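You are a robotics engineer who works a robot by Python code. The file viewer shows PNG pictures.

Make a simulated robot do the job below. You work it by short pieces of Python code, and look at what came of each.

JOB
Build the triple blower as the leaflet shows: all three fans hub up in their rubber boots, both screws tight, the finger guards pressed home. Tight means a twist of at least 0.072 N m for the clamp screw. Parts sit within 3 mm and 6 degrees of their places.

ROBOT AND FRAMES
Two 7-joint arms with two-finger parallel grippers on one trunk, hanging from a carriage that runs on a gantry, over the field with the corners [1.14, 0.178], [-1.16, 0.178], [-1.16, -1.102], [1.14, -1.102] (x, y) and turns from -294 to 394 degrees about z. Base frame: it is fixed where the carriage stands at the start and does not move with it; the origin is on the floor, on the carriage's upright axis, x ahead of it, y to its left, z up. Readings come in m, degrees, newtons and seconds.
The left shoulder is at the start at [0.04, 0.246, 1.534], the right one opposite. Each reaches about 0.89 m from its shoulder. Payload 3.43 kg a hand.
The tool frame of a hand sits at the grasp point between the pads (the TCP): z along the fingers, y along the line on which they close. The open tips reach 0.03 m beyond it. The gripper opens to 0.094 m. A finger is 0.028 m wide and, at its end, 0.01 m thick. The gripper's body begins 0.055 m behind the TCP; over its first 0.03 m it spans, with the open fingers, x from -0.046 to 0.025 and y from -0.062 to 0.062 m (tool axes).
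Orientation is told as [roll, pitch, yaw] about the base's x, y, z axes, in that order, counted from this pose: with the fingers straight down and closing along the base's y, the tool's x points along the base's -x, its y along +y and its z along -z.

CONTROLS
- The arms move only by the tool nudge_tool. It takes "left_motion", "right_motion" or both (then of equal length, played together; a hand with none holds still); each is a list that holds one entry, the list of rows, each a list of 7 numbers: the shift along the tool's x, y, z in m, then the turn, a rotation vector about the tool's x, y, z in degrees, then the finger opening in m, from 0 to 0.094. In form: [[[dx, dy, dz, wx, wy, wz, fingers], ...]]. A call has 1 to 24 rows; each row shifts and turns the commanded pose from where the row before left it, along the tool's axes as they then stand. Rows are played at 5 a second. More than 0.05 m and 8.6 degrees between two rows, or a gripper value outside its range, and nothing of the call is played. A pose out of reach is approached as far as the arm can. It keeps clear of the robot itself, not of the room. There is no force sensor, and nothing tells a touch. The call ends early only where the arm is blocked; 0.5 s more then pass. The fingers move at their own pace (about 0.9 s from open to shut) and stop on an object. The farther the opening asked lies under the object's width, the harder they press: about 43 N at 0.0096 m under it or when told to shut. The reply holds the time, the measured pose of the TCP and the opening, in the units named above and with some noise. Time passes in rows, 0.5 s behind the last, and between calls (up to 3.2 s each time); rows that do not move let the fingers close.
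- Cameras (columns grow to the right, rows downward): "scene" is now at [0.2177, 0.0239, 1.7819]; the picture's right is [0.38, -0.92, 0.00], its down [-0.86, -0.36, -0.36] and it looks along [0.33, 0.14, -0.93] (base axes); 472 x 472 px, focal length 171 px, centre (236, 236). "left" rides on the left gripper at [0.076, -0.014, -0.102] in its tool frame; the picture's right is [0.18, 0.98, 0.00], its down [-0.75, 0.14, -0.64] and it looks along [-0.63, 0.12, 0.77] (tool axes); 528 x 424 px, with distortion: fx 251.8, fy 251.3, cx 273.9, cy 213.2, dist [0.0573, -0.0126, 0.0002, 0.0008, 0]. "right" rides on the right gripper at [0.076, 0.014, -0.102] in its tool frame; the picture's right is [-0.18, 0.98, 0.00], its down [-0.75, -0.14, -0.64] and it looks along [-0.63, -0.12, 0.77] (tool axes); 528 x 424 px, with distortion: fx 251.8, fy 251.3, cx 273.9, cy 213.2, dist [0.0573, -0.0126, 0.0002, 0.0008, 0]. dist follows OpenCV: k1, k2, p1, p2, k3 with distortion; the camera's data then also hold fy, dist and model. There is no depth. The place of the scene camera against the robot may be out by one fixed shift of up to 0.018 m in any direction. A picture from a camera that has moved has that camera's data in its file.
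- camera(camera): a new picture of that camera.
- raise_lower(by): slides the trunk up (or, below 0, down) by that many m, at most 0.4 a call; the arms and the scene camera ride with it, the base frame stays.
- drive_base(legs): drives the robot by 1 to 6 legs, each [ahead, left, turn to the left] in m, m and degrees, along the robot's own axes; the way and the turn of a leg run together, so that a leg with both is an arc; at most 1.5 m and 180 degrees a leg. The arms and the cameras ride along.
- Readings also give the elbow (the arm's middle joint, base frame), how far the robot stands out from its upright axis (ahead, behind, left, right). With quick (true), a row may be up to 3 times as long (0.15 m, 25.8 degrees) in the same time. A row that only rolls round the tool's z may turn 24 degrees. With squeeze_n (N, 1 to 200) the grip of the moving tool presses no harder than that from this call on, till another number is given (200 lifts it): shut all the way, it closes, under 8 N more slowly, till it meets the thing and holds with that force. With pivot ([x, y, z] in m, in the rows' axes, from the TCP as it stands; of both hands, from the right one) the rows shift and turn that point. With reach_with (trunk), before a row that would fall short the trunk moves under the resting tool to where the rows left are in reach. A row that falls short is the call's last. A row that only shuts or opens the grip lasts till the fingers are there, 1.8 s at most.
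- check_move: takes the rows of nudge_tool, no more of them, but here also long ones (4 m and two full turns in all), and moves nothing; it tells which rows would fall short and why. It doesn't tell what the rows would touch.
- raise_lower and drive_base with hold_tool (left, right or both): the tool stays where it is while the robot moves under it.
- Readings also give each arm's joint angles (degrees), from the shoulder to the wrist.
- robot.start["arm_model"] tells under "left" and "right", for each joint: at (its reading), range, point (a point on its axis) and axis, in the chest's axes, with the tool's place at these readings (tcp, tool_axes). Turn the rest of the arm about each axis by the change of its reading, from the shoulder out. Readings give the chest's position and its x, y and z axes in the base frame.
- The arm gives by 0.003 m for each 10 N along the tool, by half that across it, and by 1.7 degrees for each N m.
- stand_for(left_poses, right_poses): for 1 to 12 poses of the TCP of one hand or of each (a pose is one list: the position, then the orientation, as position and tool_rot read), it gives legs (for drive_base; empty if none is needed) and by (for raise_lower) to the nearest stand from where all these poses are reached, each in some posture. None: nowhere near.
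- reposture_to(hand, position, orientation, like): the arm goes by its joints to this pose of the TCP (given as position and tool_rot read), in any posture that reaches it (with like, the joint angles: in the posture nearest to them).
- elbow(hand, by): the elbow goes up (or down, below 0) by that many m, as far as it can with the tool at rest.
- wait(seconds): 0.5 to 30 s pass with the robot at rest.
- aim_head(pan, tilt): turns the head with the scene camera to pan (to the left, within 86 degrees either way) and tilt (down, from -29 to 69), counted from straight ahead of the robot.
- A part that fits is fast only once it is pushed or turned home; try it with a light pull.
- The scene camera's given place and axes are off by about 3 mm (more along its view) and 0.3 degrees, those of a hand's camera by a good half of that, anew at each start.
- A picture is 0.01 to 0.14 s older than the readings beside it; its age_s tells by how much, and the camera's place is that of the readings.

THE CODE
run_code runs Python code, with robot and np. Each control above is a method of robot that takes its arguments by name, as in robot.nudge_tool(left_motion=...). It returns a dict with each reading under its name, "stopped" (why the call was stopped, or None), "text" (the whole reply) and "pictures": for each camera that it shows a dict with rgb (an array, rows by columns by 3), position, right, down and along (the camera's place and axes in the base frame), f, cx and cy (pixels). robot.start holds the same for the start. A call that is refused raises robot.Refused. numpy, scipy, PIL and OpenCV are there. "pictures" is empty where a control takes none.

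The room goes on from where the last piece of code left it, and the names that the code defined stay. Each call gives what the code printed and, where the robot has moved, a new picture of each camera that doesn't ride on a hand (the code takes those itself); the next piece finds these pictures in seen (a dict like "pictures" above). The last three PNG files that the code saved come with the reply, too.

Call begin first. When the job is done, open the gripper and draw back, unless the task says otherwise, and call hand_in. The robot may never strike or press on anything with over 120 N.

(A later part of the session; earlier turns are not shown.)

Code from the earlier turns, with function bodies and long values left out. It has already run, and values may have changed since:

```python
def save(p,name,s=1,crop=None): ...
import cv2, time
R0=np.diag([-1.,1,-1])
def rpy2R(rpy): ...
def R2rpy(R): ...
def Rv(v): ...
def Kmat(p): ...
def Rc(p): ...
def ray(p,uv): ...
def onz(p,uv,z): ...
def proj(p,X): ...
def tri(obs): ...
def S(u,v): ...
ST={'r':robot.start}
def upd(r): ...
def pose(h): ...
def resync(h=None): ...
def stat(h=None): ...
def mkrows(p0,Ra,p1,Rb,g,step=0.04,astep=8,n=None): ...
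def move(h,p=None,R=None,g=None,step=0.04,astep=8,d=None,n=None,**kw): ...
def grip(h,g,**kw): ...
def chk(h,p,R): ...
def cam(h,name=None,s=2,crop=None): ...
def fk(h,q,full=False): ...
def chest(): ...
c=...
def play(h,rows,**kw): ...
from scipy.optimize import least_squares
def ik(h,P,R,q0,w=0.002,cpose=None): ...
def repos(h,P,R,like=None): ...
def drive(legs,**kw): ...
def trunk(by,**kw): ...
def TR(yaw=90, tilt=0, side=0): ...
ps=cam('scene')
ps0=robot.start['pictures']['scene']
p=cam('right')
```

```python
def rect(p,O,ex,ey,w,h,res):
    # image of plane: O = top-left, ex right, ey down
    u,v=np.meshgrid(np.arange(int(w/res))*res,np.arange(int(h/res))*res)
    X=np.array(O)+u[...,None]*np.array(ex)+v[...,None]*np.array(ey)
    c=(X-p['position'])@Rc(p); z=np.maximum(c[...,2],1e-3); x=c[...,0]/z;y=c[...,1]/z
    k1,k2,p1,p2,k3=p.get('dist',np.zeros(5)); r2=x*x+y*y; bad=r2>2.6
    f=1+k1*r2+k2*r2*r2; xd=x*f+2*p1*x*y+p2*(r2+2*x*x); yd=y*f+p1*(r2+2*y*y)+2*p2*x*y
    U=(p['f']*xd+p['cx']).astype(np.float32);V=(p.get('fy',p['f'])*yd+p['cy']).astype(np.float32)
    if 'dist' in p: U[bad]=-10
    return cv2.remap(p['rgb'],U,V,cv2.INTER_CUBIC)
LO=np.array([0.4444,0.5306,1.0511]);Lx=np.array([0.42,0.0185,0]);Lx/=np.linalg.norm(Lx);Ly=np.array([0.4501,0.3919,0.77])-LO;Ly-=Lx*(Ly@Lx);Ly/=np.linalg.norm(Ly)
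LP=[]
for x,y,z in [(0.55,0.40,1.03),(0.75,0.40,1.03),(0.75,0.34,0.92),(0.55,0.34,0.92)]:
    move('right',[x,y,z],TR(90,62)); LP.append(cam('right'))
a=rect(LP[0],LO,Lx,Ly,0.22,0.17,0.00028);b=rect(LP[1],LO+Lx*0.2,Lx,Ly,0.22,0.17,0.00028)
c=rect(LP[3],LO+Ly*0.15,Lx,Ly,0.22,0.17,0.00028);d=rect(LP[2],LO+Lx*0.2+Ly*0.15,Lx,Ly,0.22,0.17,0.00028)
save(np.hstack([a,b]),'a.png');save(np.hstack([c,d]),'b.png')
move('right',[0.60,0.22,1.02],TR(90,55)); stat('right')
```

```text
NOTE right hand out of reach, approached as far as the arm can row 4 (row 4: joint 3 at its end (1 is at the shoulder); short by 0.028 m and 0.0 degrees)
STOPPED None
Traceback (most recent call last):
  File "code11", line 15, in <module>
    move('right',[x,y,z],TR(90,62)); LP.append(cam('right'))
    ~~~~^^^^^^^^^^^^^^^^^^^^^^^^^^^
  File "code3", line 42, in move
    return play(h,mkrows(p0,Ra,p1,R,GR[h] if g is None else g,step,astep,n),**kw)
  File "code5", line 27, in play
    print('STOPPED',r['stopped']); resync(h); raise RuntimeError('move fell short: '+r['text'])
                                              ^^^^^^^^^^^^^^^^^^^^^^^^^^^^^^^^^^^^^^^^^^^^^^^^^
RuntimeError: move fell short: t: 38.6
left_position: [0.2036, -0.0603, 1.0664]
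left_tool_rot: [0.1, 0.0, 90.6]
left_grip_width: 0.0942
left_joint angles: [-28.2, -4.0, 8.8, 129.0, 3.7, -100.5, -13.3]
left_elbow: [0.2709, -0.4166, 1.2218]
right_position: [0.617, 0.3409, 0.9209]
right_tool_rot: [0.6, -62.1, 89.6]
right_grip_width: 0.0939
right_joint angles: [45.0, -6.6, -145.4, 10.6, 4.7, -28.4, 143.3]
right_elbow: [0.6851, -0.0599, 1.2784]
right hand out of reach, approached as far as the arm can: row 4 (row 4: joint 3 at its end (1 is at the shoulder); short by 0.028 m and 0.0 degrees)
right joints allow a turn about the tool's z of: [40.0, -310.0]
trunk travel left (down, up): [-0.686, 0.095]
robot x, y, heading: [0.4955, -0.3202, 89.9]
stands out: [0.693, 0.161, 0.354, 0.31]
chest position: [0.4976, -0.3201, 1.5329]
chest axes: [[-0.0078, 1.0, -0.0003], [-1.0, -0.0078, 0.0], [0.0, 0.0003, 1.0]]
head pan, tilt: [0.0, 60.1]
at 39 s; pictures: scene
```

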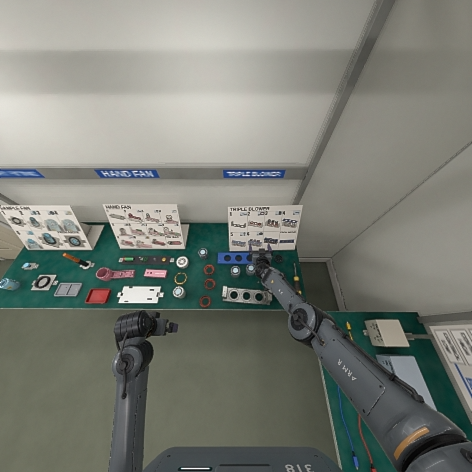

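```python
LP.append(cam('right'))
a=rect(LP[0],LO,Lx,Ly,0.22,0.17,0.00025);b=rect(LP[1],LO+Lx*0.2,Lx,Ly,0.22,0.17,0.00025)
c=rect(LP[3],LO+Ly*0.15,Lx,Ly,0.22,0.17,0.00025);d=rect(LP[2],LO+Lx*0.2+Ly*0.15,Lx,Ly,0.22,0.17,0.00025)
save(np.hstack([a,b]),'a.png');save(np.hstack([c,d]),'b.png')
move('right',[0.66,0.22,1.02],TR(90,55)); stat('right')
```

```text
right [0.6599, 0.2195, 1.0195] [-0.2, -54.7, 89.8] w 0.0939 q [64.0, 31.7, -127.0, 90.1, 19.5, -57.9, 105.2] err mm [-0.1 -0.5 -0.5]
at 41 s; pictures: scene, a.png, b.png
```

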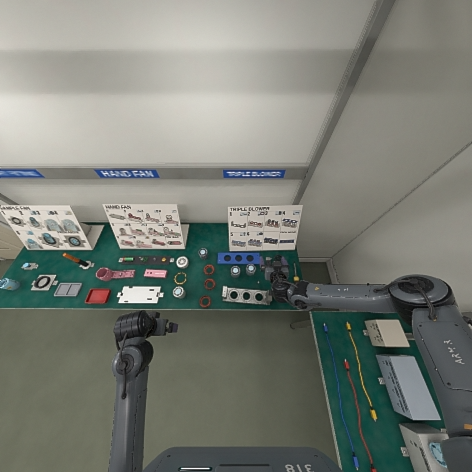

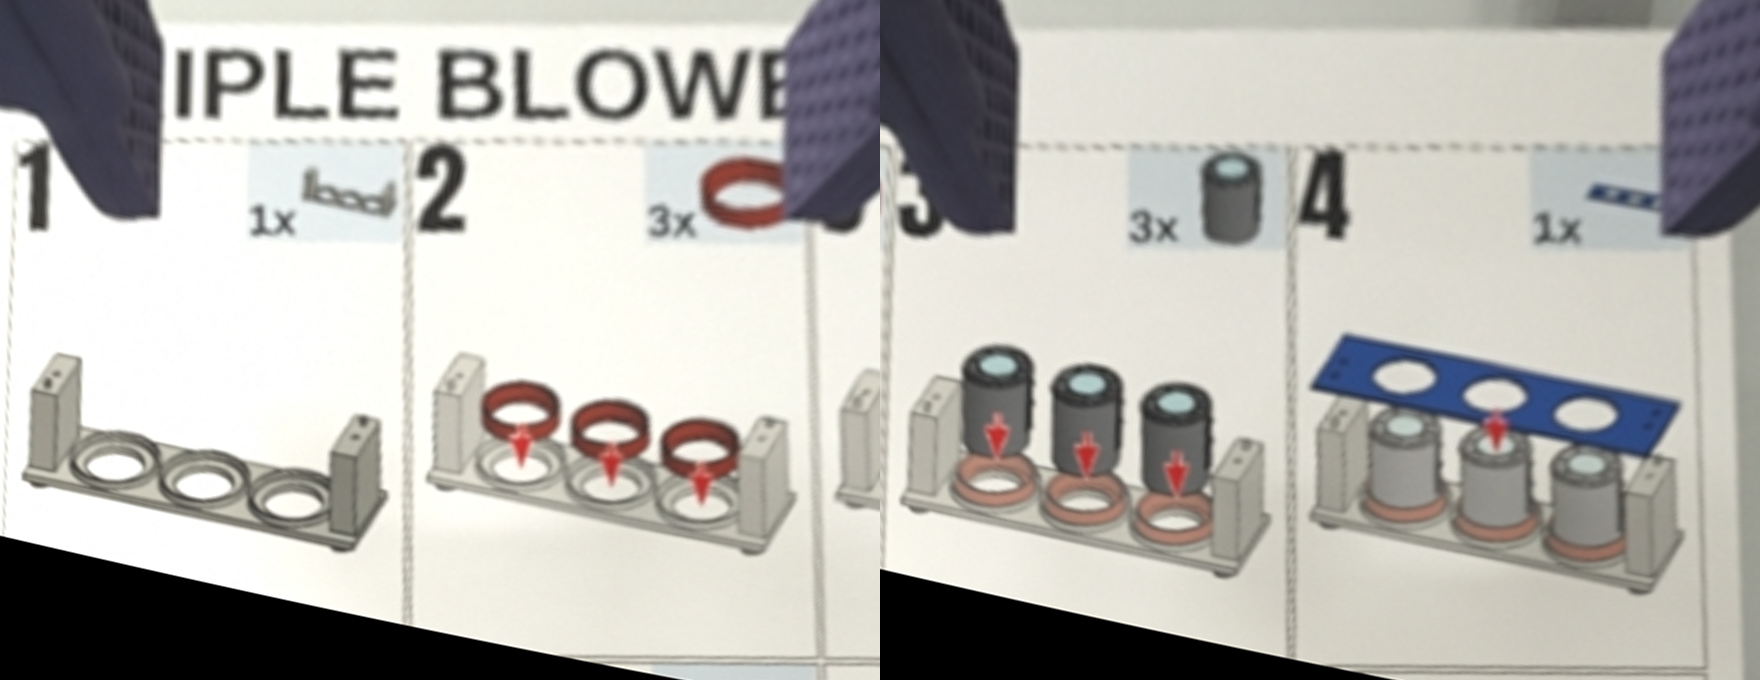

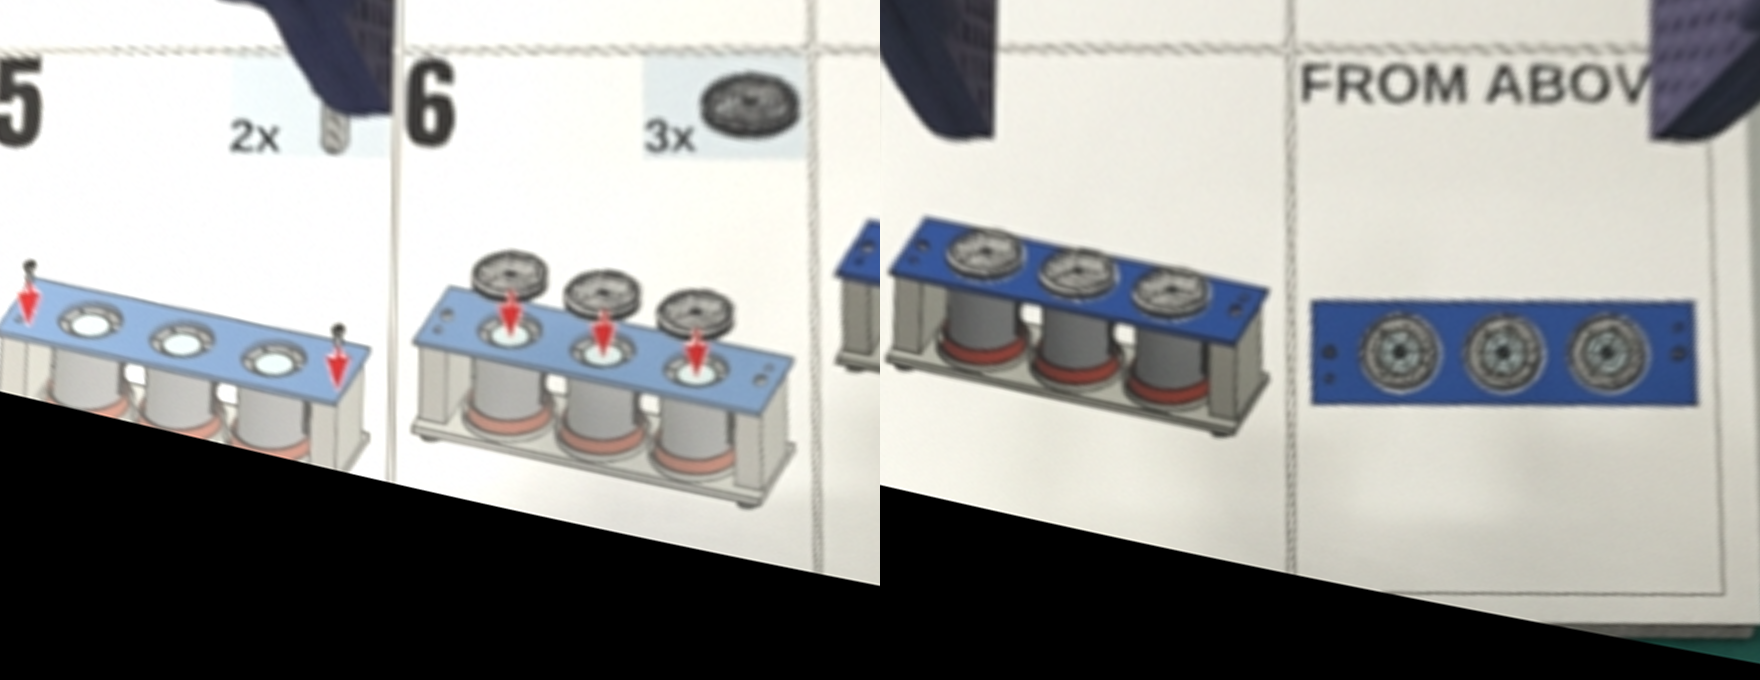

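```python
move('right',[0.72,0.10,1.10],TR(90,0)); stat('right')
r=upd(robot.elbow(hand='left',by=0.12)); resync('left'); stat('left'); print(r['left_elbow'])
try:
    move('left',[0.25,0.05,1.10],TR(90,0))
except RuntimeError as e: pass
stat('left'); print(ST['r']['left_elbow'])
```

```text
right [0.7211, 0.0983, 1.0994] [-0.2, -0.1, 89.9] w 0.0939 q [68.4, 45.4, -91.7, 104.6, -77.1, -19.1, 147.9] err mm [ 1.1 -1.7 -0.6]
left [0.2036, -0.06, 1.0665] [0.1, 0.0, 90.5] w 0.0942 q [-28.2, -3.9, 8.8, 129.4, 3.7, -100.9, -13.3] err mm [0. 0. 0.]
[0.2713, -0.4154, 1.2169]
NOTE left hand out of reach, approached as far as the arm can row 1 (row 1: the arm would meet the robot's body; short by 0.029 m and 0.0 degrees)
STOPPED None
left [0.2053, -0.0591, 1.0665] [0.1, 0.0, 90.6] w 0.0942 q [-28.0, -3.9, 8.8, 129.2, 3.7, -101.0, -13.2] err mm [0. 0. 0.]
[0.2719, -0.4121, 1.2167]
at 44 s; pictures: scene
```

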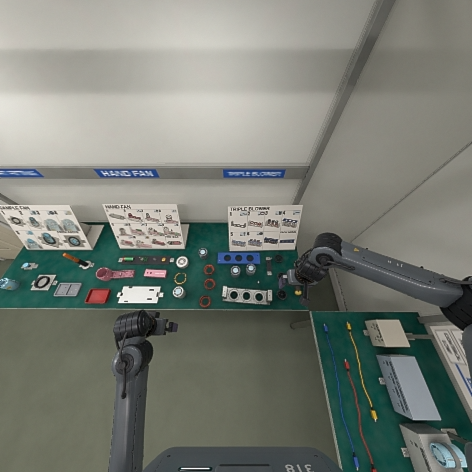

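```python
move('left',[0.22,0.06,1.08],TR(90,45)); stat('left')
r=upd(robot.elbow(hand='left',by=0.15)); resync('left'); stat('left'); print(r['left_elbow'])
move('left',[0.27,0.10,1.10],TR(90,0)); stat('left'); print(ST['r']['left_elbow'])
```

```text
NOTE left hand out of reach, approached as far as the arm can row 3 (row 3: the arm would meet the robot's body; short by 0.02 m and 8.0 degrees)
STOPPED None
Traceback (most recent call last):
  File "code14", line 2, in <module>
    move('left',[0.22,0.06,1.08],TR(90,45)); stat('left')
    ~~~~^^^^^^^^^^^^^^^^^^^^^^^^^^^^^^^^^^^
  File "code3", line 42, in move
    return play(h,mkrows(p0,Ra,p1,R,GR[h] if g is None else g,step,astep,n),**kw)
  File "code5", line 27, in play
    print('STOPPED',r['stopped']); resync(h); raise RuntimeError('move fell short: '+r['text'])
                                              ^^^^^^^^^^^^^^^^^^^^^^^^^^^^^^^^^^^^^^^^^^^^^^^^^
RuntimeError: move fell short: t: 44.7
left_position: [0.2078, -0.0209, 1.0714]
left_tool_rot: [-0.1, -14.2, 90.4]
left_grip_width: 0.0942
left_joint angles: [-28.6, -10.5, 10.7, 130.2, 4.0, -86.5, -18.9]
left_elbow: [0.3091, -0.415, 1.2217]
left hand out of reach, approached as far as the arm can: row 3 (row 3: the arm would meet the robot's body; short by 0.02 m and 8.0 degrees)
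right_position: [0.7192, 0.0984, 1.1002]
right_tool_rot: [-0.3, 0.0, 90.0]
right_grip_width: 0.0939
right_joint angles: [68.5, 45.2, -91.8, 104.6, -77.2, -19.0, 148.0]
right_elbow: [0.9604, -0.0351, 1.4346]
left joints allow a turn about the tool's z of: [0.0, -240.0]
trunk travel left (down, up): [-0.686, 0.095]
robot x, y, heading: [0.4954, -0.3201, 90.0]
stands out: [0.502, 0.163, 0.349, 0.534]
chest position: [0.4974, -0.3205, 1.53]
chest axes: [[-0.0079, 1.0, 0.0], [-1.0, -0.0079, 0.0001], [0.0001, 0.0, 1.0]]
head pan, tilt: [0.0, 60.1]
at 45 s; pictures: scene
```

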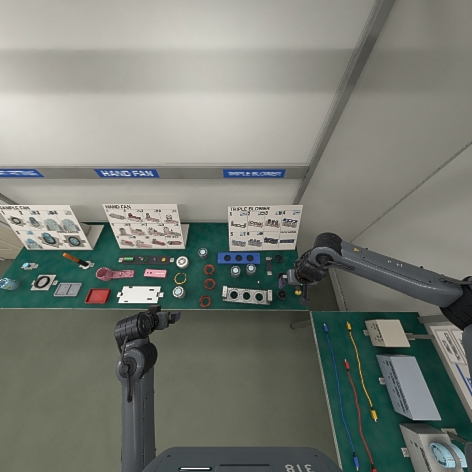

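```python
P=[0.20,0.06,1.10]
for q0 in ([40,45,-60,100,-75,-35,120],[20,40,-40,110,-60,-60,80],[60,45,-90,100,-70,-20,140]):
    q,e=ik('left',P,TR(90,15),q0); print(q,e)
    try: repos('left',P,TR(90,15),q); break
    except robot.Refused as ex: print(ex)
print(ST['r']['left_elbow'])
```

```text
[ 29.8641  61.4546 -52.2962 119.6509 -73.03   -40.9081 129.7098] 0.0001880749613586665
left [0.2007, 0.0608, 1.099] [-0.2, -14.7, 90.0] w 0.0942 q [28.0, 61.0, -50.6, 119.0, -72.8, -41.2, 128.4] err mm [ 0.7  0.8 -1. ]
[-0.0354, -0.1777, 1.378]
at 48 s; pictures: scene
```

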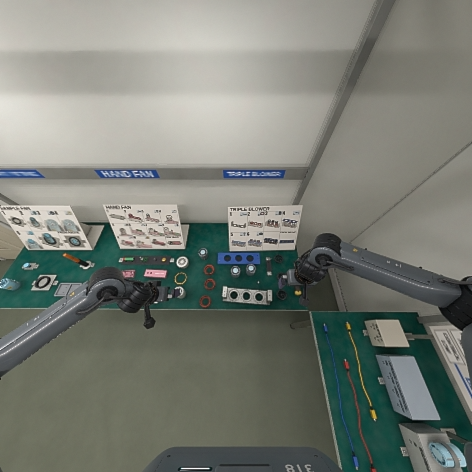

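```python
drive([[0.07,-0.04,0]])
trunk(-0.13)
upd(robot.aim_head(pan=0,tilt=68))
stat()
def top(p,x0,x1,y0,y1,z,res=0.0004,grid=0.02):
    im=rect(p,[x0,y1,z],[1,0,0],[0,-1,0],x1-x0,y1-y0,res).copy()
    if grid:
        for x in np.arange(np.ceil(x0/grid)*grid,x1,grid):
            u=int(round((x-x0)/res)); cv2.line(im,(u,0),(u,8),(255,255,0),1); cv2.putText(im,'%d'%round(x*1000),(u-12,20),0,0.35,(255,255,0),1)
        for y in np.arange(np.ceil(y0/grid)*grid,y1,grid):
            v=int(round((y1-y)/res)); cv2.line(im,(0,v),(8,v),(255,255,0),1); cv2.putText(im,'%d'%round(y*1000),(10,v+4),0,0.35,(255,255,0),1)
    return im
V={}
move('right',[0.76,0.22,0.97],TR(90,-10)); V['a']=cam('right'); stat('right')
move('right',[0.58,0.20,0.97],TR(90,-10)); V['b']=cam('right'); stat('right')
save(np.rot90(V['a']['rgb'],2),'a.png',2.5);save(np.rot90(V['b']['rgb'],2),'b.png',2.5)
```

```text
base [0.5342, -0.2493, 90.5] [0.5373, -0.249, 1.5334]
chest [0.5369, -0.2495, 1.4054]
left [0.24, 0.13, 0.9706] [-0.1, -14.7, 89.9] w 0.0942 q [27.9, 60.9, -50.5, 118.9, -72.6, -41.3, 128.1] err mm [ 0.   0.  -0.1]
right [0.7588, 0.1693, 0.9704] [-0.3, 0.0, 90.0] w 0.0939 q [67.9, 45.1, -91.6, 104.1, -76.8, -19.5, 147.6] err mm [ 0.   0.  -0.1]
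right [0.7612, 0.2187, 0.9689] [0.0, 10.0, 90.0] w 0.0939 q [78.2, 35.3, -103.1, 84.9, -75.6, -0.3, 140.1] err mm [ 1.2 -1.3 -1.1]
right [0.5806, 0.1983, 0.9678] [-0.1, 10.0, 90.0] w 0.0939 q [79.4, 11.0, -107.1, 78.2, -73.0, 2.7, 158.2] err mm [ 0.6 -1.7 -2.2]
at 56 s; pictures: scene, a.png, b.png
```

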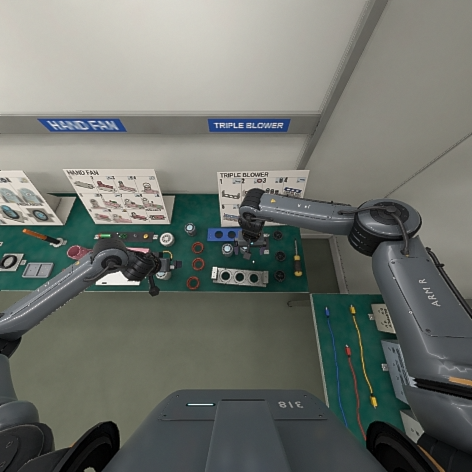

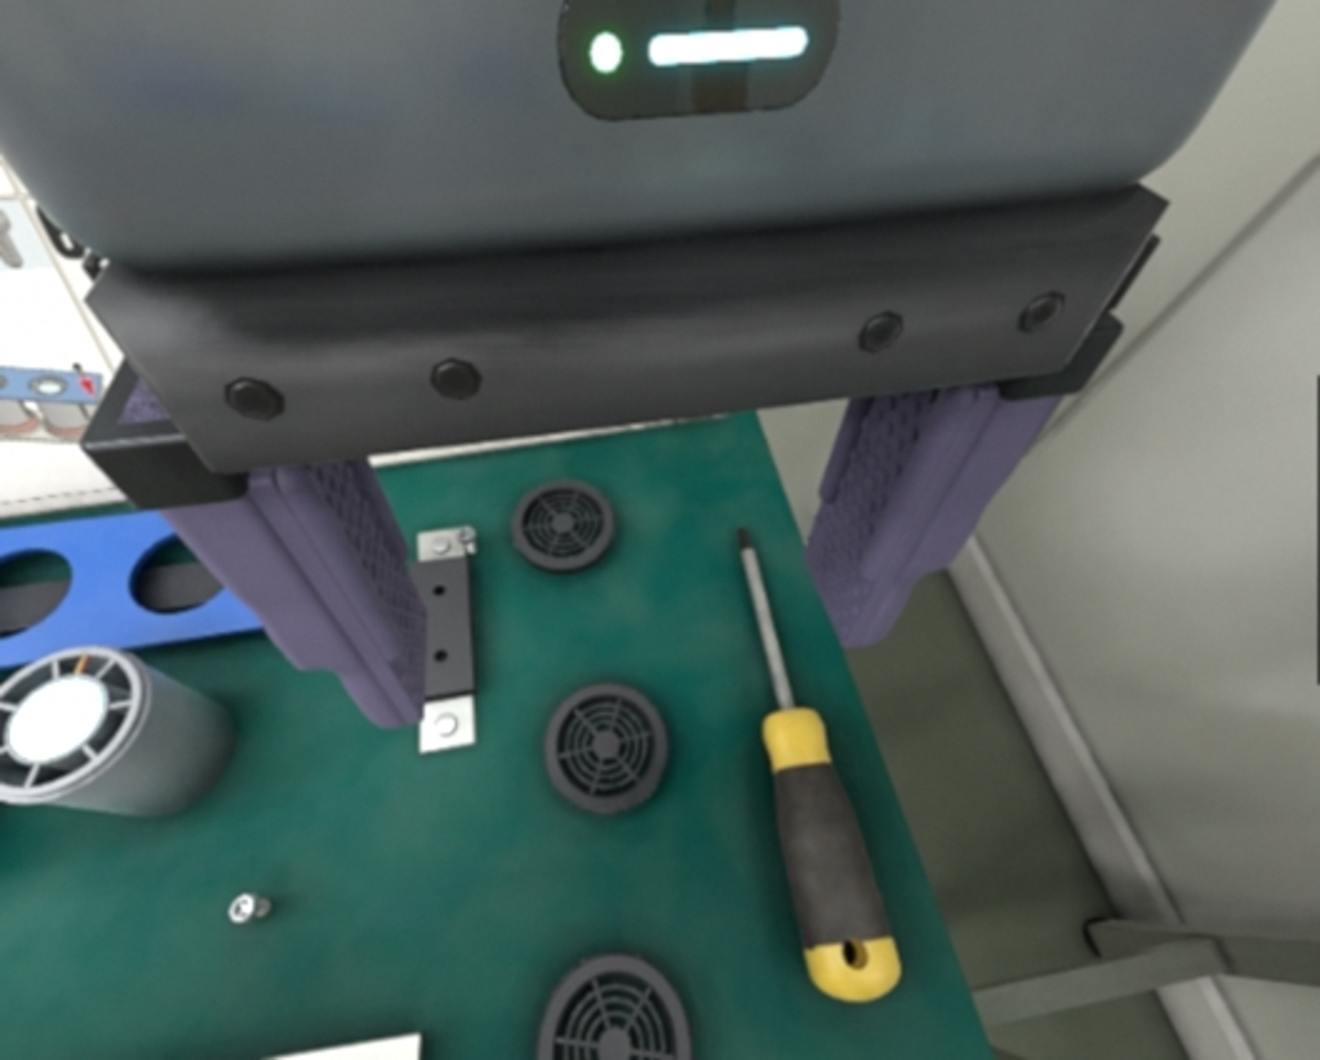

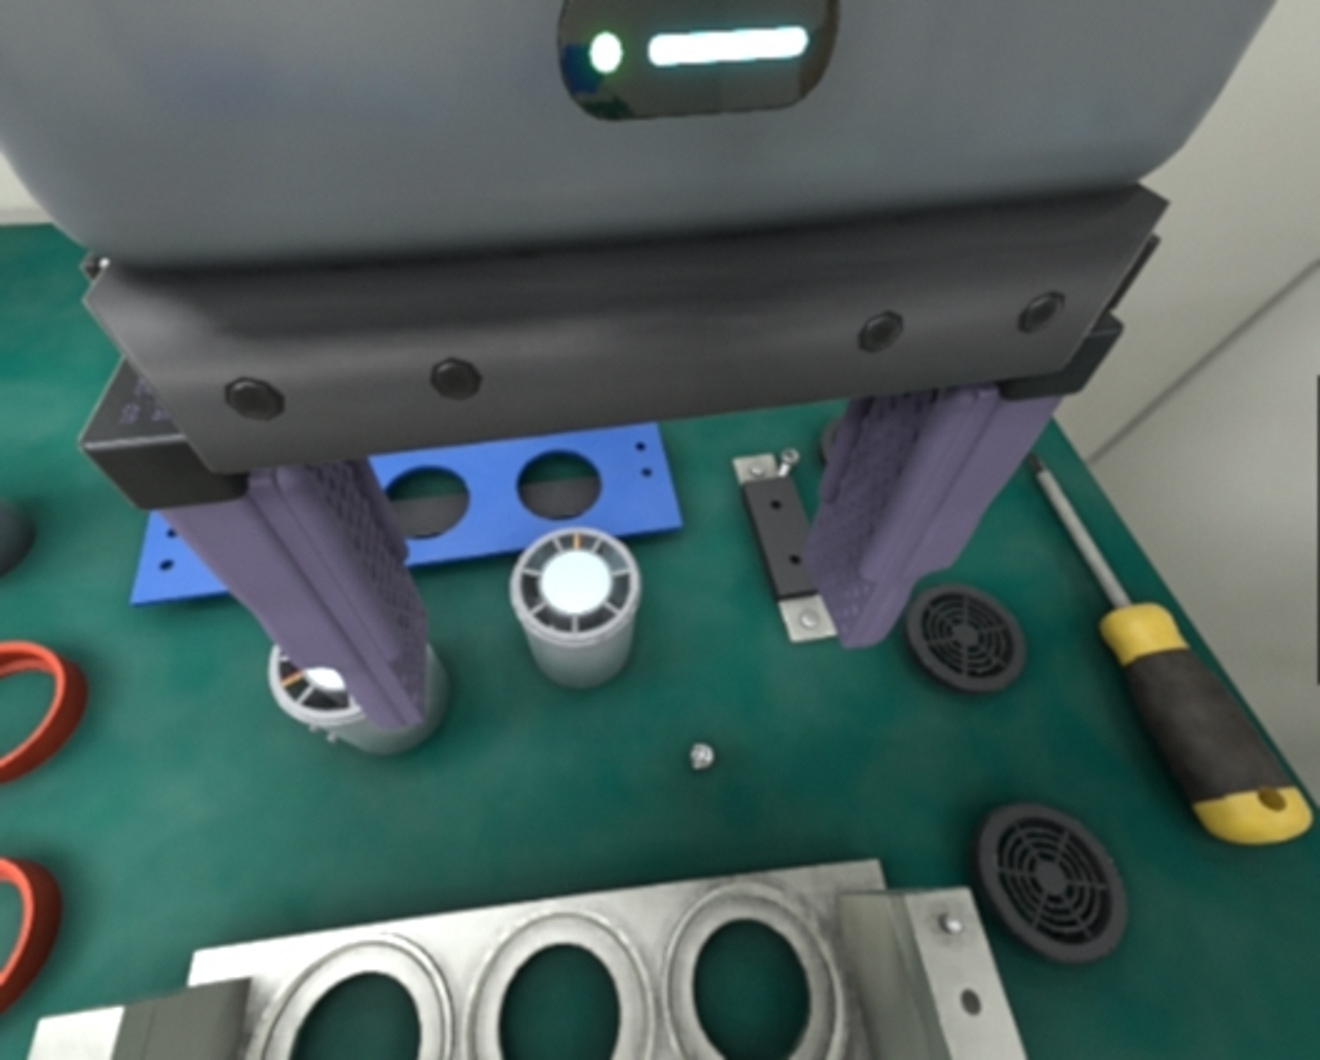

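```python
def U(u,v,s=2.5): return (527-((u+0.5)/s-0.5),423-((v+0.5)/s-0.5))
for n,(a,b) in dict(s1=((243,908),(701,756)),s2=((467,535),(790,456)),g2=((607,745),(965,635)),h1=((439,591),(775,504)),h2=((440,656),(794,559)),tip=((742,531),(1032,455)),fan=((58,718),(577,582)),foot=((475,742),(836,634)),foot2=((420,752),(790,641)),hole=((853,952),(1272,798))).items():
    print(n,*tri([(V['a'],U(*a)),(V['b'],U(*b))]))
move('right',[0.70,0.24,0.89],TR(90,0)); V['c']=cam('right'); stat('right')
move('right',[0.80,0.33,0.86],TR(90,0)); V['d']=cam('right'); stat('right')
save(np.rot90(V['c']['rgb'],2),'a.png',2.5);save(np.rot90(V['d']['rgb'],2),'b.png',2.5)
```

```text
s1 [0.6122 0.1831 0.7984] [array([ 0., -0.]), array([0., 0.])]
s2 [0.6991 0.33   0.798 ] [array([0. , 0.2]), array([-0. , -0.2])]
g2 [0.7534 0.2167 0.7913] [array([0.1, 0.3]), array([-0.1, -0.3])]
h1 [0.6834 0.3032 0.7934] [array([0.1, 0.3]), array([-0. , -0.3])]
h2 [0.6832 0.2693 0.7937] [array([0. , 0.2]), array([-0. , -0.1])]
tip [0.8436 0.3152 0.7867] [array([0.1, 0.2]), array([-0. , -0.2])]
fan [0.5701 0.2485 0.8504] [array([-0., -0.]), array([0., 0.])]
foot [0.6953 0.2301 0.7829] [array([0. , 0.1]), array([-0. , -0.1])]
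foot2 [0.6713 0.2303 0.783 ] [array([0. , 0.2]), array([-0. , -0.2])]
hole [0.8273 0.1293 0.8127] [array([0.1, 0.2]), array([-0.1, -0.1])]
right [0.7001, 0.2398, 0.8881] [-0.1, 0.2, 90.2] w 0.0939 q [74.9, 24.4, -113.7, 77.8, -58.1, -7.3, 144.5] err mm [ 0.1 -0.2 -1.9]
right [0.8003, 0.3308, 0.8579] [-0.1, 0.3, 90.3] w 0.0939 q [72.1, 18.9, -119.2, 45.0, -52.9, 10.8, 124.5] err mm [ 0.3  0.8 -2.1]
at 59 s; pictures: scene, a.png, b.png
```

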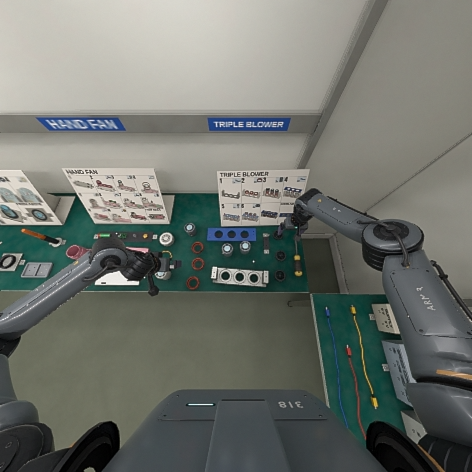

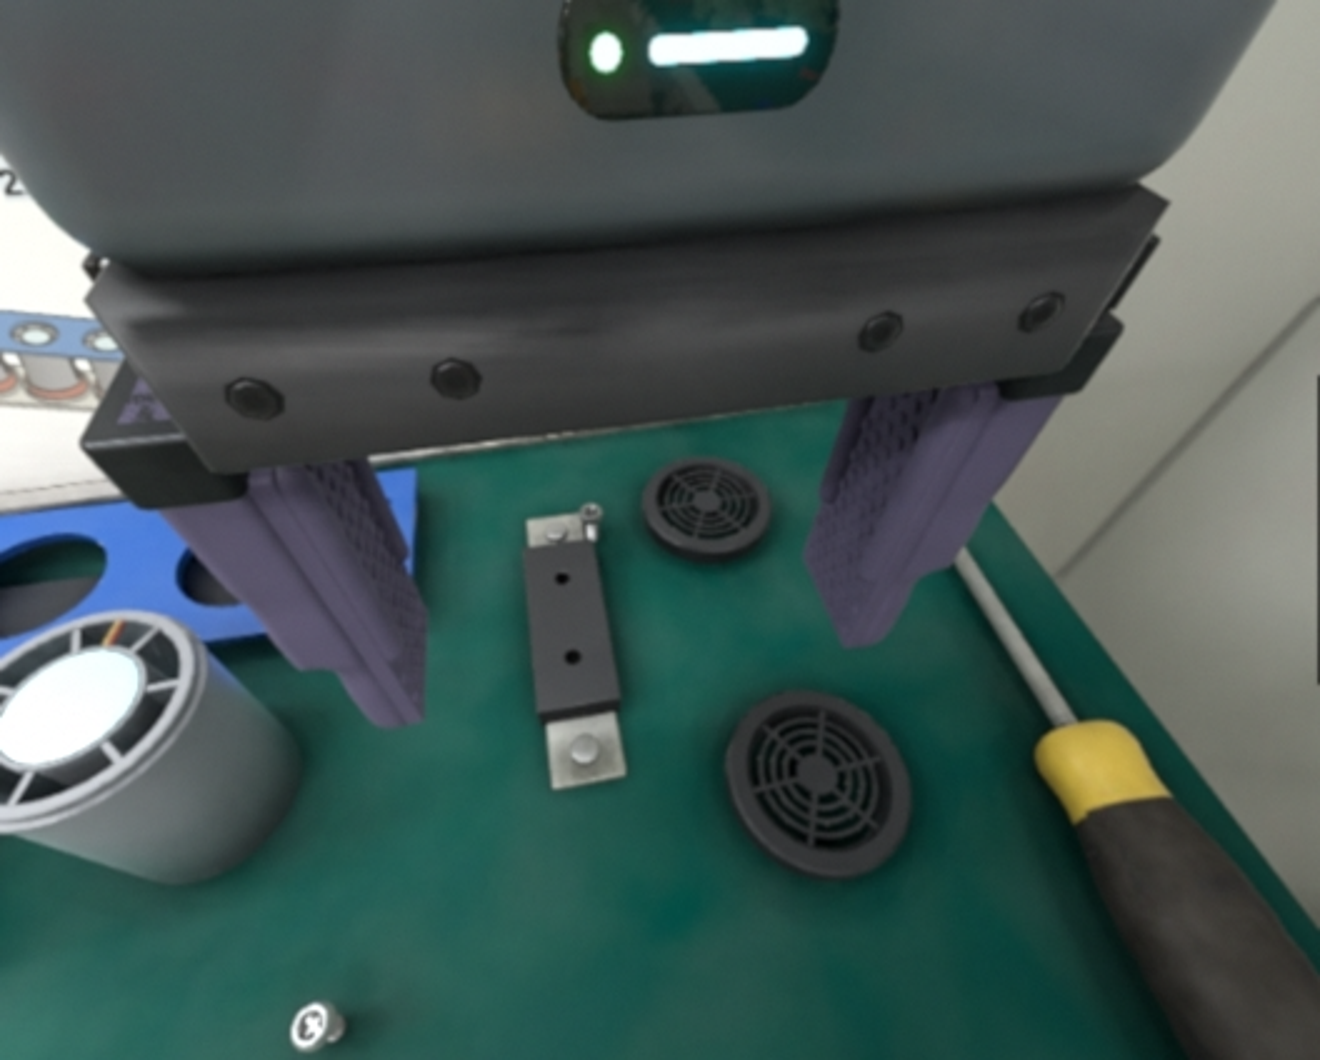

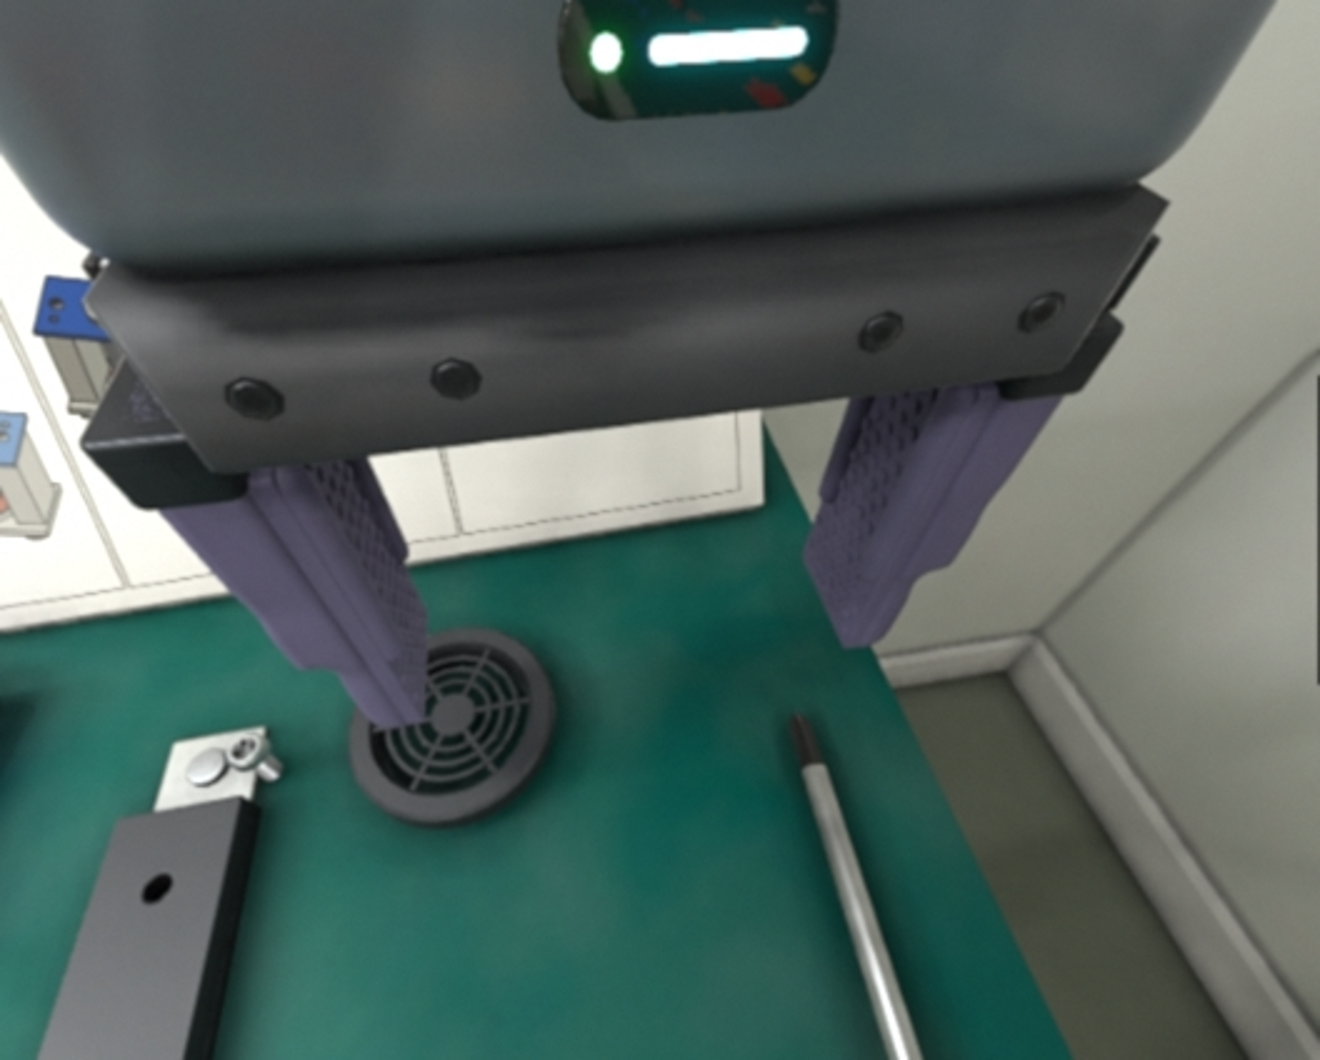

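```python
def settle(t=0.5): upd(robot.wait(seconds=t))
def goyaw(h,P,yaw,tilt=0,side=0,**kw):
    return move(h,P,TR(yaw,tilt,side),**kw)
CAL={'right':[],'left':[]}
move('right',[0.76,0.26,0.93])
for P,yaw,tilt,side in [([0.66,0.29,0.93],90,-10,0),([0.66,0.20,0.93],90,0,0),([0.64,0.14,0.95],100,15,0),([0.64,0.24,0.93],135,-10,0),([0.64,0.22,0.95],180,-10,0),([0.60,0.15,0.93],180,0,0),([0.64,0.15,0.95],225,-5,0),([0.64,0.12,0.97],270,-10,0),([0.64,0.22,0.93],270,0,0)]:
    goyaw('right',P,yaw,tilt,side); settle(); CAL['right'].append(cam('right')); stat('right')
ims=[p['rgb'] for p in CAL['right']]
save(np.vstack([np.hstack(ims[i:i+3]) for i in (0,3,6)]),'a.png')
```

```text
right [0.6622, 0.2899, 0.9296] [0.0, 10.0, 90.0] w 0.0939 q [78.2, 8.9, -114.0, 52.2, -69.3, 13.2, 136.5] err mm [ 2.2 -0.1 -0.4]
right [0.66, 0.2012, 0.928] [0.3, -0.1, 90.0] w 0.0939 q [77.5, 24.8, -111.1, 90.3, -63.4, -11.4, 155.4] err mm [-0.   1.2 -2. ]
right [0.6393, 0.1379, 0.9475] [-0.1, -14.9, 99.8] w 0.0939 q [78.2, 27.8, -115.2, 112.2, -59.7, -35.1, 160.1] err mm [-0.7 -2.1 -2.5]
right [0.6388, 0.2393, 0.9298] [0.1, 10.1, 134.8] w 0.0939 q [82.1, 8.4, -120.1, 69.5, -67.6, 6.4, 109.0] err mm [-1.2 -0.7 -0.2]
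right [0.6401, 0.2201, 0.9497] [0.0, 10.2, 179.9] w 0.0939 q [90.0, 7.7, -128.6, 84.1, -61.4, 1.5, 77.8] err mm [ 0.1  0.1 -0.3]
right [0.5982, 0.1509, 0.9282] [0.0, 0.1, 180.0] w 0.0939 q [84.7, 13.1, -123.1, 96.4, -56.5, -8.8, 82.7] err mm [-1.8  0.9 -1.8]
right [0.641, 0.1503, 0.9486] [0.1, 5.1, -134.9] w 0.0939 q [89.7, 17.0, -125.8, 104.2, -58.3, -12.3, 40.6] err mm [ 1.   0.3 -1.4]
right [0.6406, 0.1204, 0.969] [0.0, 10.1, -90.1] w 0.0939 q [90.9, 20.7, -126.4, 116.2, -56.7, -24.4, 1.5] err mm [ 0.6  0.4 -1. ]
right [0.6393, 0.2223, 0.9303] [-0.1, 0.0, -90.1] w 0.0939 q [86.4, 16.1, -124.9, 86.5, -53.8, -1.3, -18.4] err mm [-0.7  2.3  0.3]
at 76 s; pictures: scene, a.png
```

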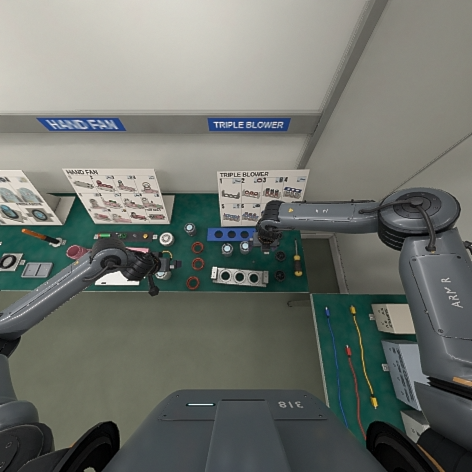

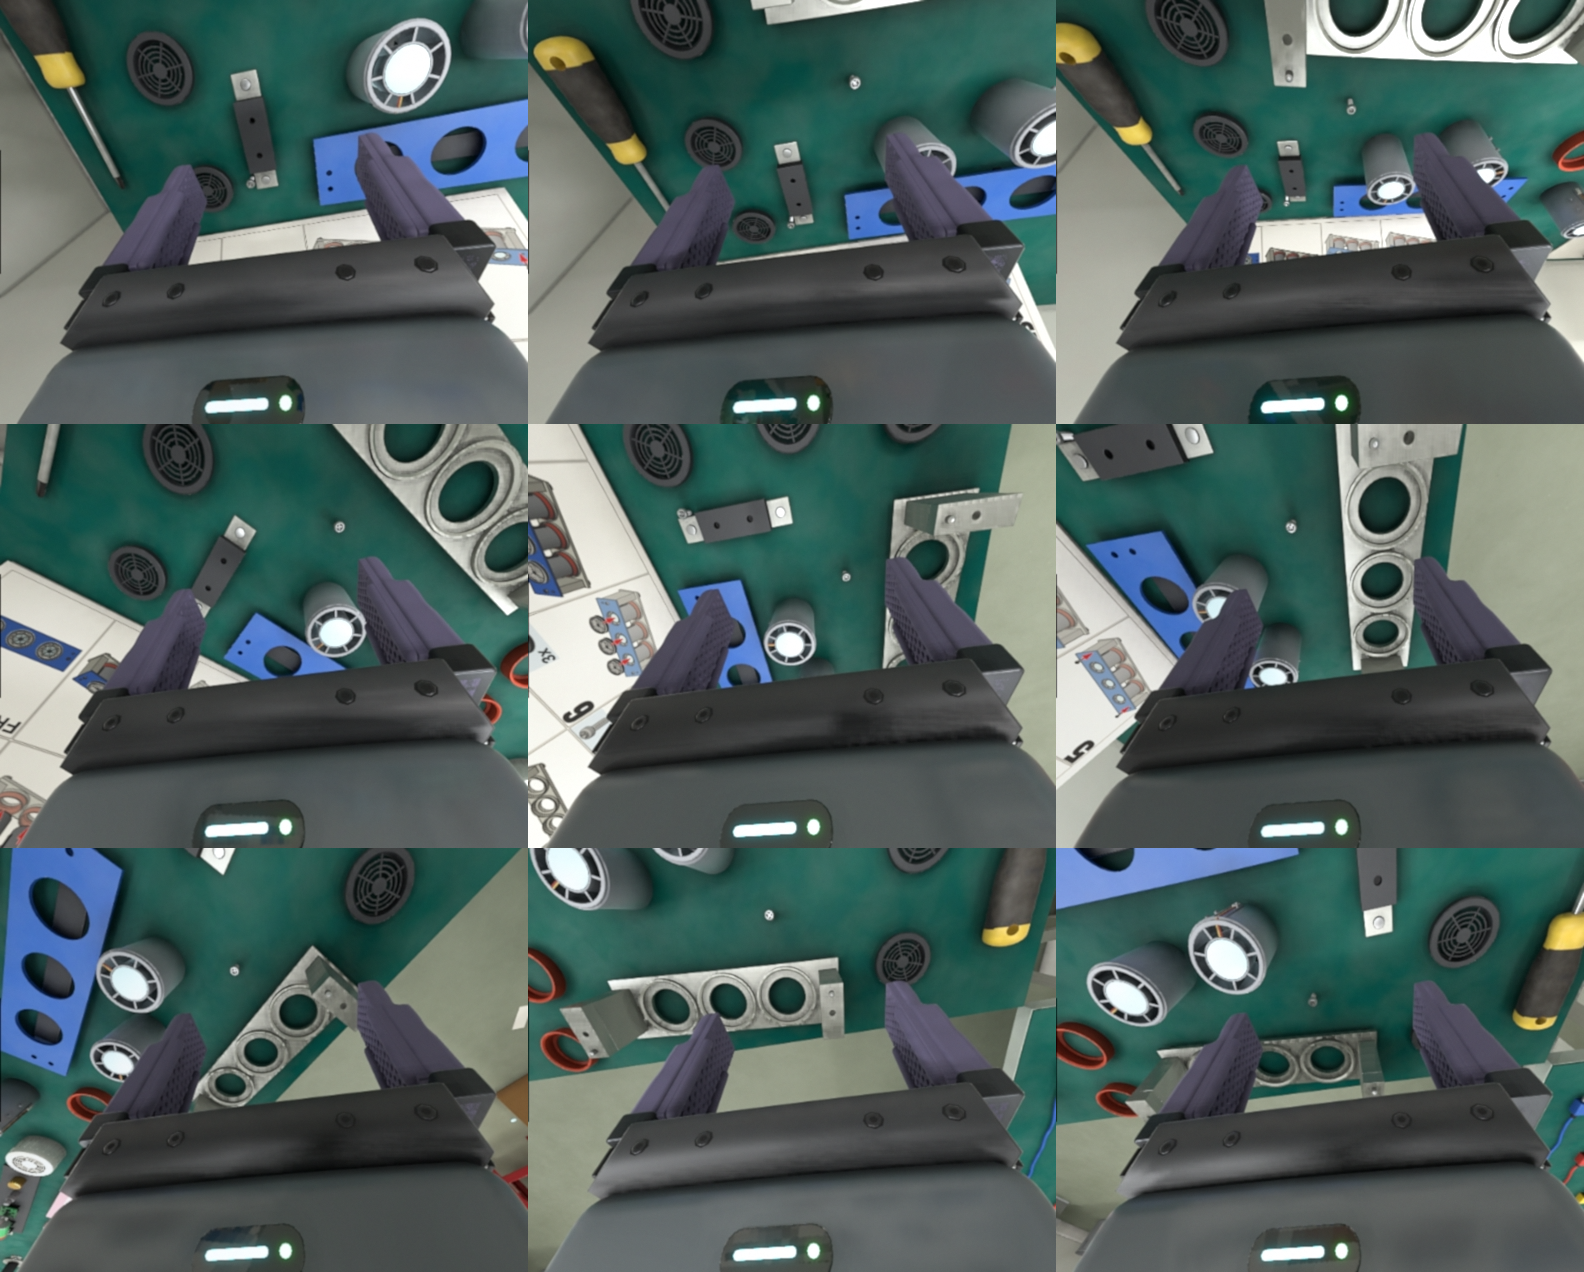

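```python
from scipy.ndimage import map_coordinates, gaussian_filter1d
def tool_of(p,h=None): return p['tool']
def gray(p): return p['rgb'].astype(float).mean(2)
def circ(p,C,r,pol,win=None,chan=None,n=48,arc=None,it=2,minc=8):
    # edge of a level circle; pol=+1: brighter outside. returns centre, radius, rms, share of inliers
    G=gray(p) if chan is None else chan(p['rgb'].astype(float))
    C=np.array(C,float); win=win or max(0.0015,0.5*r)
    th=np.linspace(0,2*np.pi,n,endpoint=False) if arc is None else np.radians(np.linspace(arc[0],arc[1],n))
    D=np.c_[np.cos(th),np.sin(th),0*th]
    for k in range(it):
        rr=np.linspace(max(r-win,0),r+win,61)
        X=C+D[:,None,:]*rr[None,:,None]
        uv=proj(p,X.reshape(-1,3)).reshape(n,61,2)
        ok=(uv[...,0].min(1)>2)&(uv[...,0].max(1)<G.shape[1]-3)&(uv[...,1].min(1)>1)&(uv[...,1].max(1)<G.shape[0]-2)
        I=map_coordinates(G,[uv[...,1],uv[...,0]],order=3,mode='nearest')
        g=gaussian_filter1d(I,1.5,axis=1,order=1,mode='nearest')*pol
        j=g[:,2:-2].argmax(1)+2; ar=np.arange(n)
        a,b,c=g[ar,j-1],g[ar,j],g[ar,j+1]; off=np.clip((a-c)/(2*(a-2*b+c)-1e-9),-1,1)
        re=rr[j]+off*(rr[1]-rr[0]); ok&=(I.max(1)-I.min(1)>minc)&(j>2)&(j<58)
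        if ok.sum()<n*0.3: return None
        E=(C+D*re[:,None])[ok,:2]
        s=least_squares(lambda x:(np.linalg.norm(E-x[:2],axis=1)-x[2])*1000,[C[0],C[1],r],loss='cauchy',f_scale=0.2)
        C=np.r_[s.x[:2],C[2]]; r=s.x[2]; win=max(win*0.6,0.0012)
    inl=np.abs(s.fun)<0.4
    return C,r,float(np.sqrt(np.mean(s.fun[inl]**2))) if inl.any() else 9,inl.sum()/n
A=CAL['right']
print(tri([(A[0],(329,173)),(A[3],(247,646-424)),(A[5],(1132-1056,551-424))]))
print(tri([(A[0],(330,188)),(A[3],(239,657-424)),(A[5],(1114-1056,554-424))]))
print(tri([(A[2],(1287-1056,39)),(A[4],(976-528,516-424)),(A[5],(1409-1056,437-424)),(A[7],(832-528,1012-848))]))
print(tri([(A[7],(583-528,1034-848)),(A[8],(1128-1056,1105-848))]))
print(tri([(A[8],(1127-1056,995-848)),(A[6],(112,1060-848)),(A[5],(1274-1056,677-424))]))
```

```text
(array([0.6149, 0.3373, 0.7929]), [array([1.1, 1.4]), array([ 0.9, -3.3]), array([-2.5,  1. ])])
(array([0.6154, 0.3537, 0.7953]), [array([1.1, 1.7]), array([ 1. , -3.8]), array([-3. ,  1.4])])
(array([0.66  , 0.0979, 0.8613]), [array([0.4, 0.6]), array([-0.6, -0.5]), array([-1.1, -1.8]), array([-0.9,  1.5])])
(array([0.3854, 0.1102, 0.8331]), [array([-7.4,  0.2]), array([ 6.3, -1.7])])
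(array([0.4794, 0.2377, 0.8456]), [array([-3.5, -0.4]), array([4.3, 1.8]), array([-3.1, -1.1])])
at 76 s; pictures: none, as the robot has not moved
```

```python
FE={'h1':([0.6834,0.3032,0.7934],0.0023,1),'h2':([0.6832,0.2693,0.7937],0.0023,1),'p1':([0.6149,0.3373,0.7929],0.0025,1),'p2':([0.6154,0.3537,0.7935],0.0025,1),'post':([0.66,0.0979,0.8613],0.0025,1),'hubB':([0.5701,0.2485,0.8504],0.0125,-1),'hubA':([0.4794,0.2377,0.850],0.0125,-1),'s1':([0.6122,0.1831,0.797],0.004,-1)}
vis={0:['h1','h2','p1','p2','hubB'],1:['h1','h2','p1','p2','s1'],2:['h1','h2','p1','p2','post','hubB'],3:['h1','h2','p1','p2','hubB','s1'],4:['h1','h2','post','hubB','s1'],5:['h1','h2','p1','p2','post','s1','hubA'],6:['hubB','hubA','post','s1'],7:['post','s1','hubA'],8:['h2','hubA','hubB']}
def blob(p,C,pol,rad=0.006):
    im=rect(p,[C[0]-rad,C[1]+rad,C[2]],[1,0,0],[0,-1,0],2*rad,2*rad,0.0002).astype(np.float32).mean(2)
    g=cv2.GaussianBlur(im,(0,0),6)*pol; v,u=np.unravel_index(g.argmin(),g.shape)
    return np.array([C[0]-rad+u*0.0002,C[1]+rad-v*0.0002,C[2]])
OB=[]
for i,ns in vis.items():
    for n in ns:
        C,r,pol=FE[n]
        if r<0.005: C=blob(A[i],C,pol)
        o=circ(A[i],C,r,pol,win=0.002 if r<0.005 else 0.005,it=3)
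        if o: print(i,n,o[0],round(o[1],4),round(o[2],2),round(o[3],2)); 
        if o and o[3]>0.6: OB.append((i,n,proj(A[i],o[0])))
def fixp(p,x):
    q=dict(p); M=Rc(p); u,_,vt=np.linalg.svd(M); M=u@vt
    q['position']=np.array(p['position'])+M@x[:3]; M=M@Rv(x[3:6]); q['right'],q['down'],q['along']=M.T
    if len(x)>6: q['f']=p['f']*(1+x[6]); q['fy']=p['fy']*(1+x[6])
    return q
def BA(pics,OB,FE,nx=6):
    names=sorted({o[1] for o in OB})
    def f(x):
        P=x[nx:].reshape(-1,3); ps=[fixp(p,x[:nx]) for p in pics]
        return np.r_[np.concatenate([proj(ps[i],P[names.index(n)])-uv for i,n,uv in OB]),x[:3]/0.003*0.3,x[3:6]/0.3*0.3]
    s=least_squares(f,np.r_[np.zeros(nx),np.concatenate([FE[n][0] for n in names])],loss='soft_l1',f_scale=0.4,x_scale='jac')
    cov=np.linalg.inv(s.jac.T@s.jac)*np.mean(s.fun**2)
    print('x',s.x[:3]*1000,s.x[3:nx],'sd',np.sqrt(np.diag(cov))[:3]*1000,np.sqrt(np.diag(cov))[3:nx],'rms',np.sqrt(np.mean(s.fun[:-6]**2)))
    return s.x[:nx],dict(zip(names,s.x[nx:].reshape(-1,3))),s.fun[:-6].reshape(-1,2)
x,PT,res=BA(A,OB,FE); print(PT)
for o,r_ in zip(OB,res): print(o[0],o[1],r_.round(2),end='; ')
x7,_,_=BA(A,OB,FE,7)
```

```text
0 h1 [0.6837 0.3042 0.7934] 0.0026 0.09 0.98
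0 h2 [0.6834 0.2703 0.7937] 0.0024 0.16 0.92
0 p1 [0.6162 0.3349 0.7929] 0.0027 0.09 1.0
0 p2 [0.6162 0.3529 0.7935] 0.0024 0.14 1.0
0 hubB [0.5697 0.2504 0.8504] 0.015 0.08 0.83
1 h1 [0.6848 0.3038 0.7934] 0.0021 0.2 0.96
1 h2 [0.6846 0.2698 0.7937] 0.0024 0.1 1.0
1 p1 [0.617  0.338  0.7929] 0.0024 0.15 1.0
1 p2 [0.6172 0.3558 0.7935] 0.0023 0.09 1.0
1 s1 [0.613  0.1844 0.797 ] 0.0041 0.09 1.0
2 h1 [0.684  0.3011 0.7934] 0.0021 0.14 1.0
2 h2 [0.6842 0.2669 0.7937] 0.0023 0.13 1.0
2 p1 [0.6172 0.3379 0.7929] 0.0025 0.11 1.0
2 p2 [0.6172 0.3554 0.7935] 0.0026 0.16 1.0
2 post [0.6602 0.0978 0.8613] 0.0027 0.06 1.0
2 hubB [0.571  0.2459 0.8504] 0.0145 0.2 0.73
3 h1 [0.6836 0.3042 0.7934] 0.0026 0.1 1.0
3 h2 [0.6835 0.2704 0.7937] 0.0027 0.08 1.0
3 p1 [0.6159 0.3362 0.7929] 0.0026 0.08 1.0
3 p2 [0.6159 0.3542 0.7935] 0.0023 0.07 1.0
3 hubB [0.5702 0.2503 0.8504] 0.0149 0.14 0.67
3 s1 [0.612  0.1848 0.797 ] 0.0042 0.05 1.0
4 h1 [0.6848 0.3029 0.7934] 0.0028 0.1 1.0
4 h2 [0.6848 0.269  0.7937] 0.0029 0.07 1.0
4 post [0.6602 0.0976 0.8613] 0.0027 0.07 1.0
4 hubB [0.5716 0.2493 0.8504] 0.0148 0.19 0.65
4 s1 [0.6127 0.1831 0.797 ] 0.0042 0.09 1.0
5 h1 [0.6829 0.3011 0.7934] 0.0027 0.08 1.0
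5 h2 [0.6829 0.2674 0.7937] 0.0028 0.07 1.0
5 p1 [0.6152 0.3344 0.7929] 0.0027 0.1 1.0
5 p2 [0.6153 0.3521 0.7935] 0.0026 0.1 1.0
5 s1 [0.6116 0.1827 0.797 ] 0.0042 0.16 1.0
5 hubA [0.4825 0.2337 0.85  ] 0.0147 0.16 0.58
6 hubB [0.5715 0.2491 0.8504] 0.0149 0.15 0.81
6 hubA [0.4833 0.2356 0.85  ] 0.0149 0.14 0.85
6 post [0.6602 0.0978 0.8613] 0.0026 0.09 1.0
6 s1 [0.6129 0.1836 0.797 ] 0.0043 0.05 1.0
7 post [0.6608 0.0987 0.8613] 0.0027 0.1 1.0
7 s1 [0.6137 0.1842 0.797 ] 0.0042 0.08 1.0
7 hubA [0.4836 0.2359 0.85  ] 0.0149 0.13 0.54
8 h2 [0.6855 0.2695 0.7937] 0.0031 0.05 1.0
8 hubA [0.4836 0.2362 0.85  ] 0.015 0.17 0.83
8 hubB [0.5715 0.25   0.8504] 0.015 0.11 0.79
x [ 0.4119  1.4964 -3.4231] [ 0.0471 -0.076  -0.2977] sd [0.9672 1.1664 1.8239] [0.2613 0.2567 0.197 ] rms 0.6242875137867768
{'h1': array([0.6845, 0.3054, 0.7918]), 'h2': array([0.6848, 0.2706, 0.7922]), 'hubA': array([0.4815, 0.2362, 0.852 ]), 'hubB': array([0.5692, 0.2499, 0.8498]), 'p1': array([0.6165, 0.3335, 0.7986]), 'p2': array([0.6164, 0.3515, 0.7988]), 'post': array([0.6609, 0.0967, 0.862 ]), 's1': array([0.6122, 0.184 , 0.7968])}
0 h1 [0.01 0.27]; 0 h2 [-0.43  0.19]; 0 p1 [-0.18  0.31]; 0 p2 [-0.18  0.32]; 0 hubB [-1.66  0.51]; 1 h1 [ 0.56 -0.75]; 1 h2 [ 0.31 -0.87]; 1 p1 [ 0.42 -0.52]; 1 p2 [ 0.52 -0.48]; 1 s1 [0.57 0.08]; 2 h1 [0.57 0.33]; 2 h2 [0.64 0.56]; 2 p1 [0.83 0.56]; 2 p2 [0.81 0.6 ]; 2 post [0.08 0.06]; 2 hubB [0.23 1.35]; 3 h1 [ 0.21 -0.98]; 3 h2 [ 0.11 -1.45]; 3 p1 [ 0.4  -0.63]; 3 p2 [ 0.39 -0.67]; 3 hubB [ 0.06 -1.12]; 3 s1 [-0.17 -0.39]; 4 h1 [-0.01  0.44]; 4 h2 [0.09 0.36]; 4 post [-0.83  0.04]; 4 hubB [0.03 0.33]; 4 s1 [-1.09  0.38]; 5 h1 [-0.19 -0.97]; 5 h2 [-0.25 -1.32]; 5 p1 [-0.25 -0.23]; 5 p2 [-0.23 -0.24]; 5 s1 [-0.5  -0.45]; 6 hubB [1.29 0.47]; 6 hubA [ 0.02 -0.07]; 6 post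 [0.7  0.02]; 6 s1 [0.28 0.05]; 7 post [0.07 1.69]; 7 s1 [-0.21  1.15]; 8 h2 [-1.34 -0.08]; 8 hubA [-0.04  0.04]; 8 hubB [-0.41 -0.03]; x [ 0.4672  1.4517 -3.7963] [ 0.0541 -0.0911 -0.2902  0.0024] sd [1.0192 1.2016 2.5466] [0.2685 0.2709 0.2005 0.0116] rms 0.6243774308349911
at 76 s; pictures: none, as the robot has not moved
```

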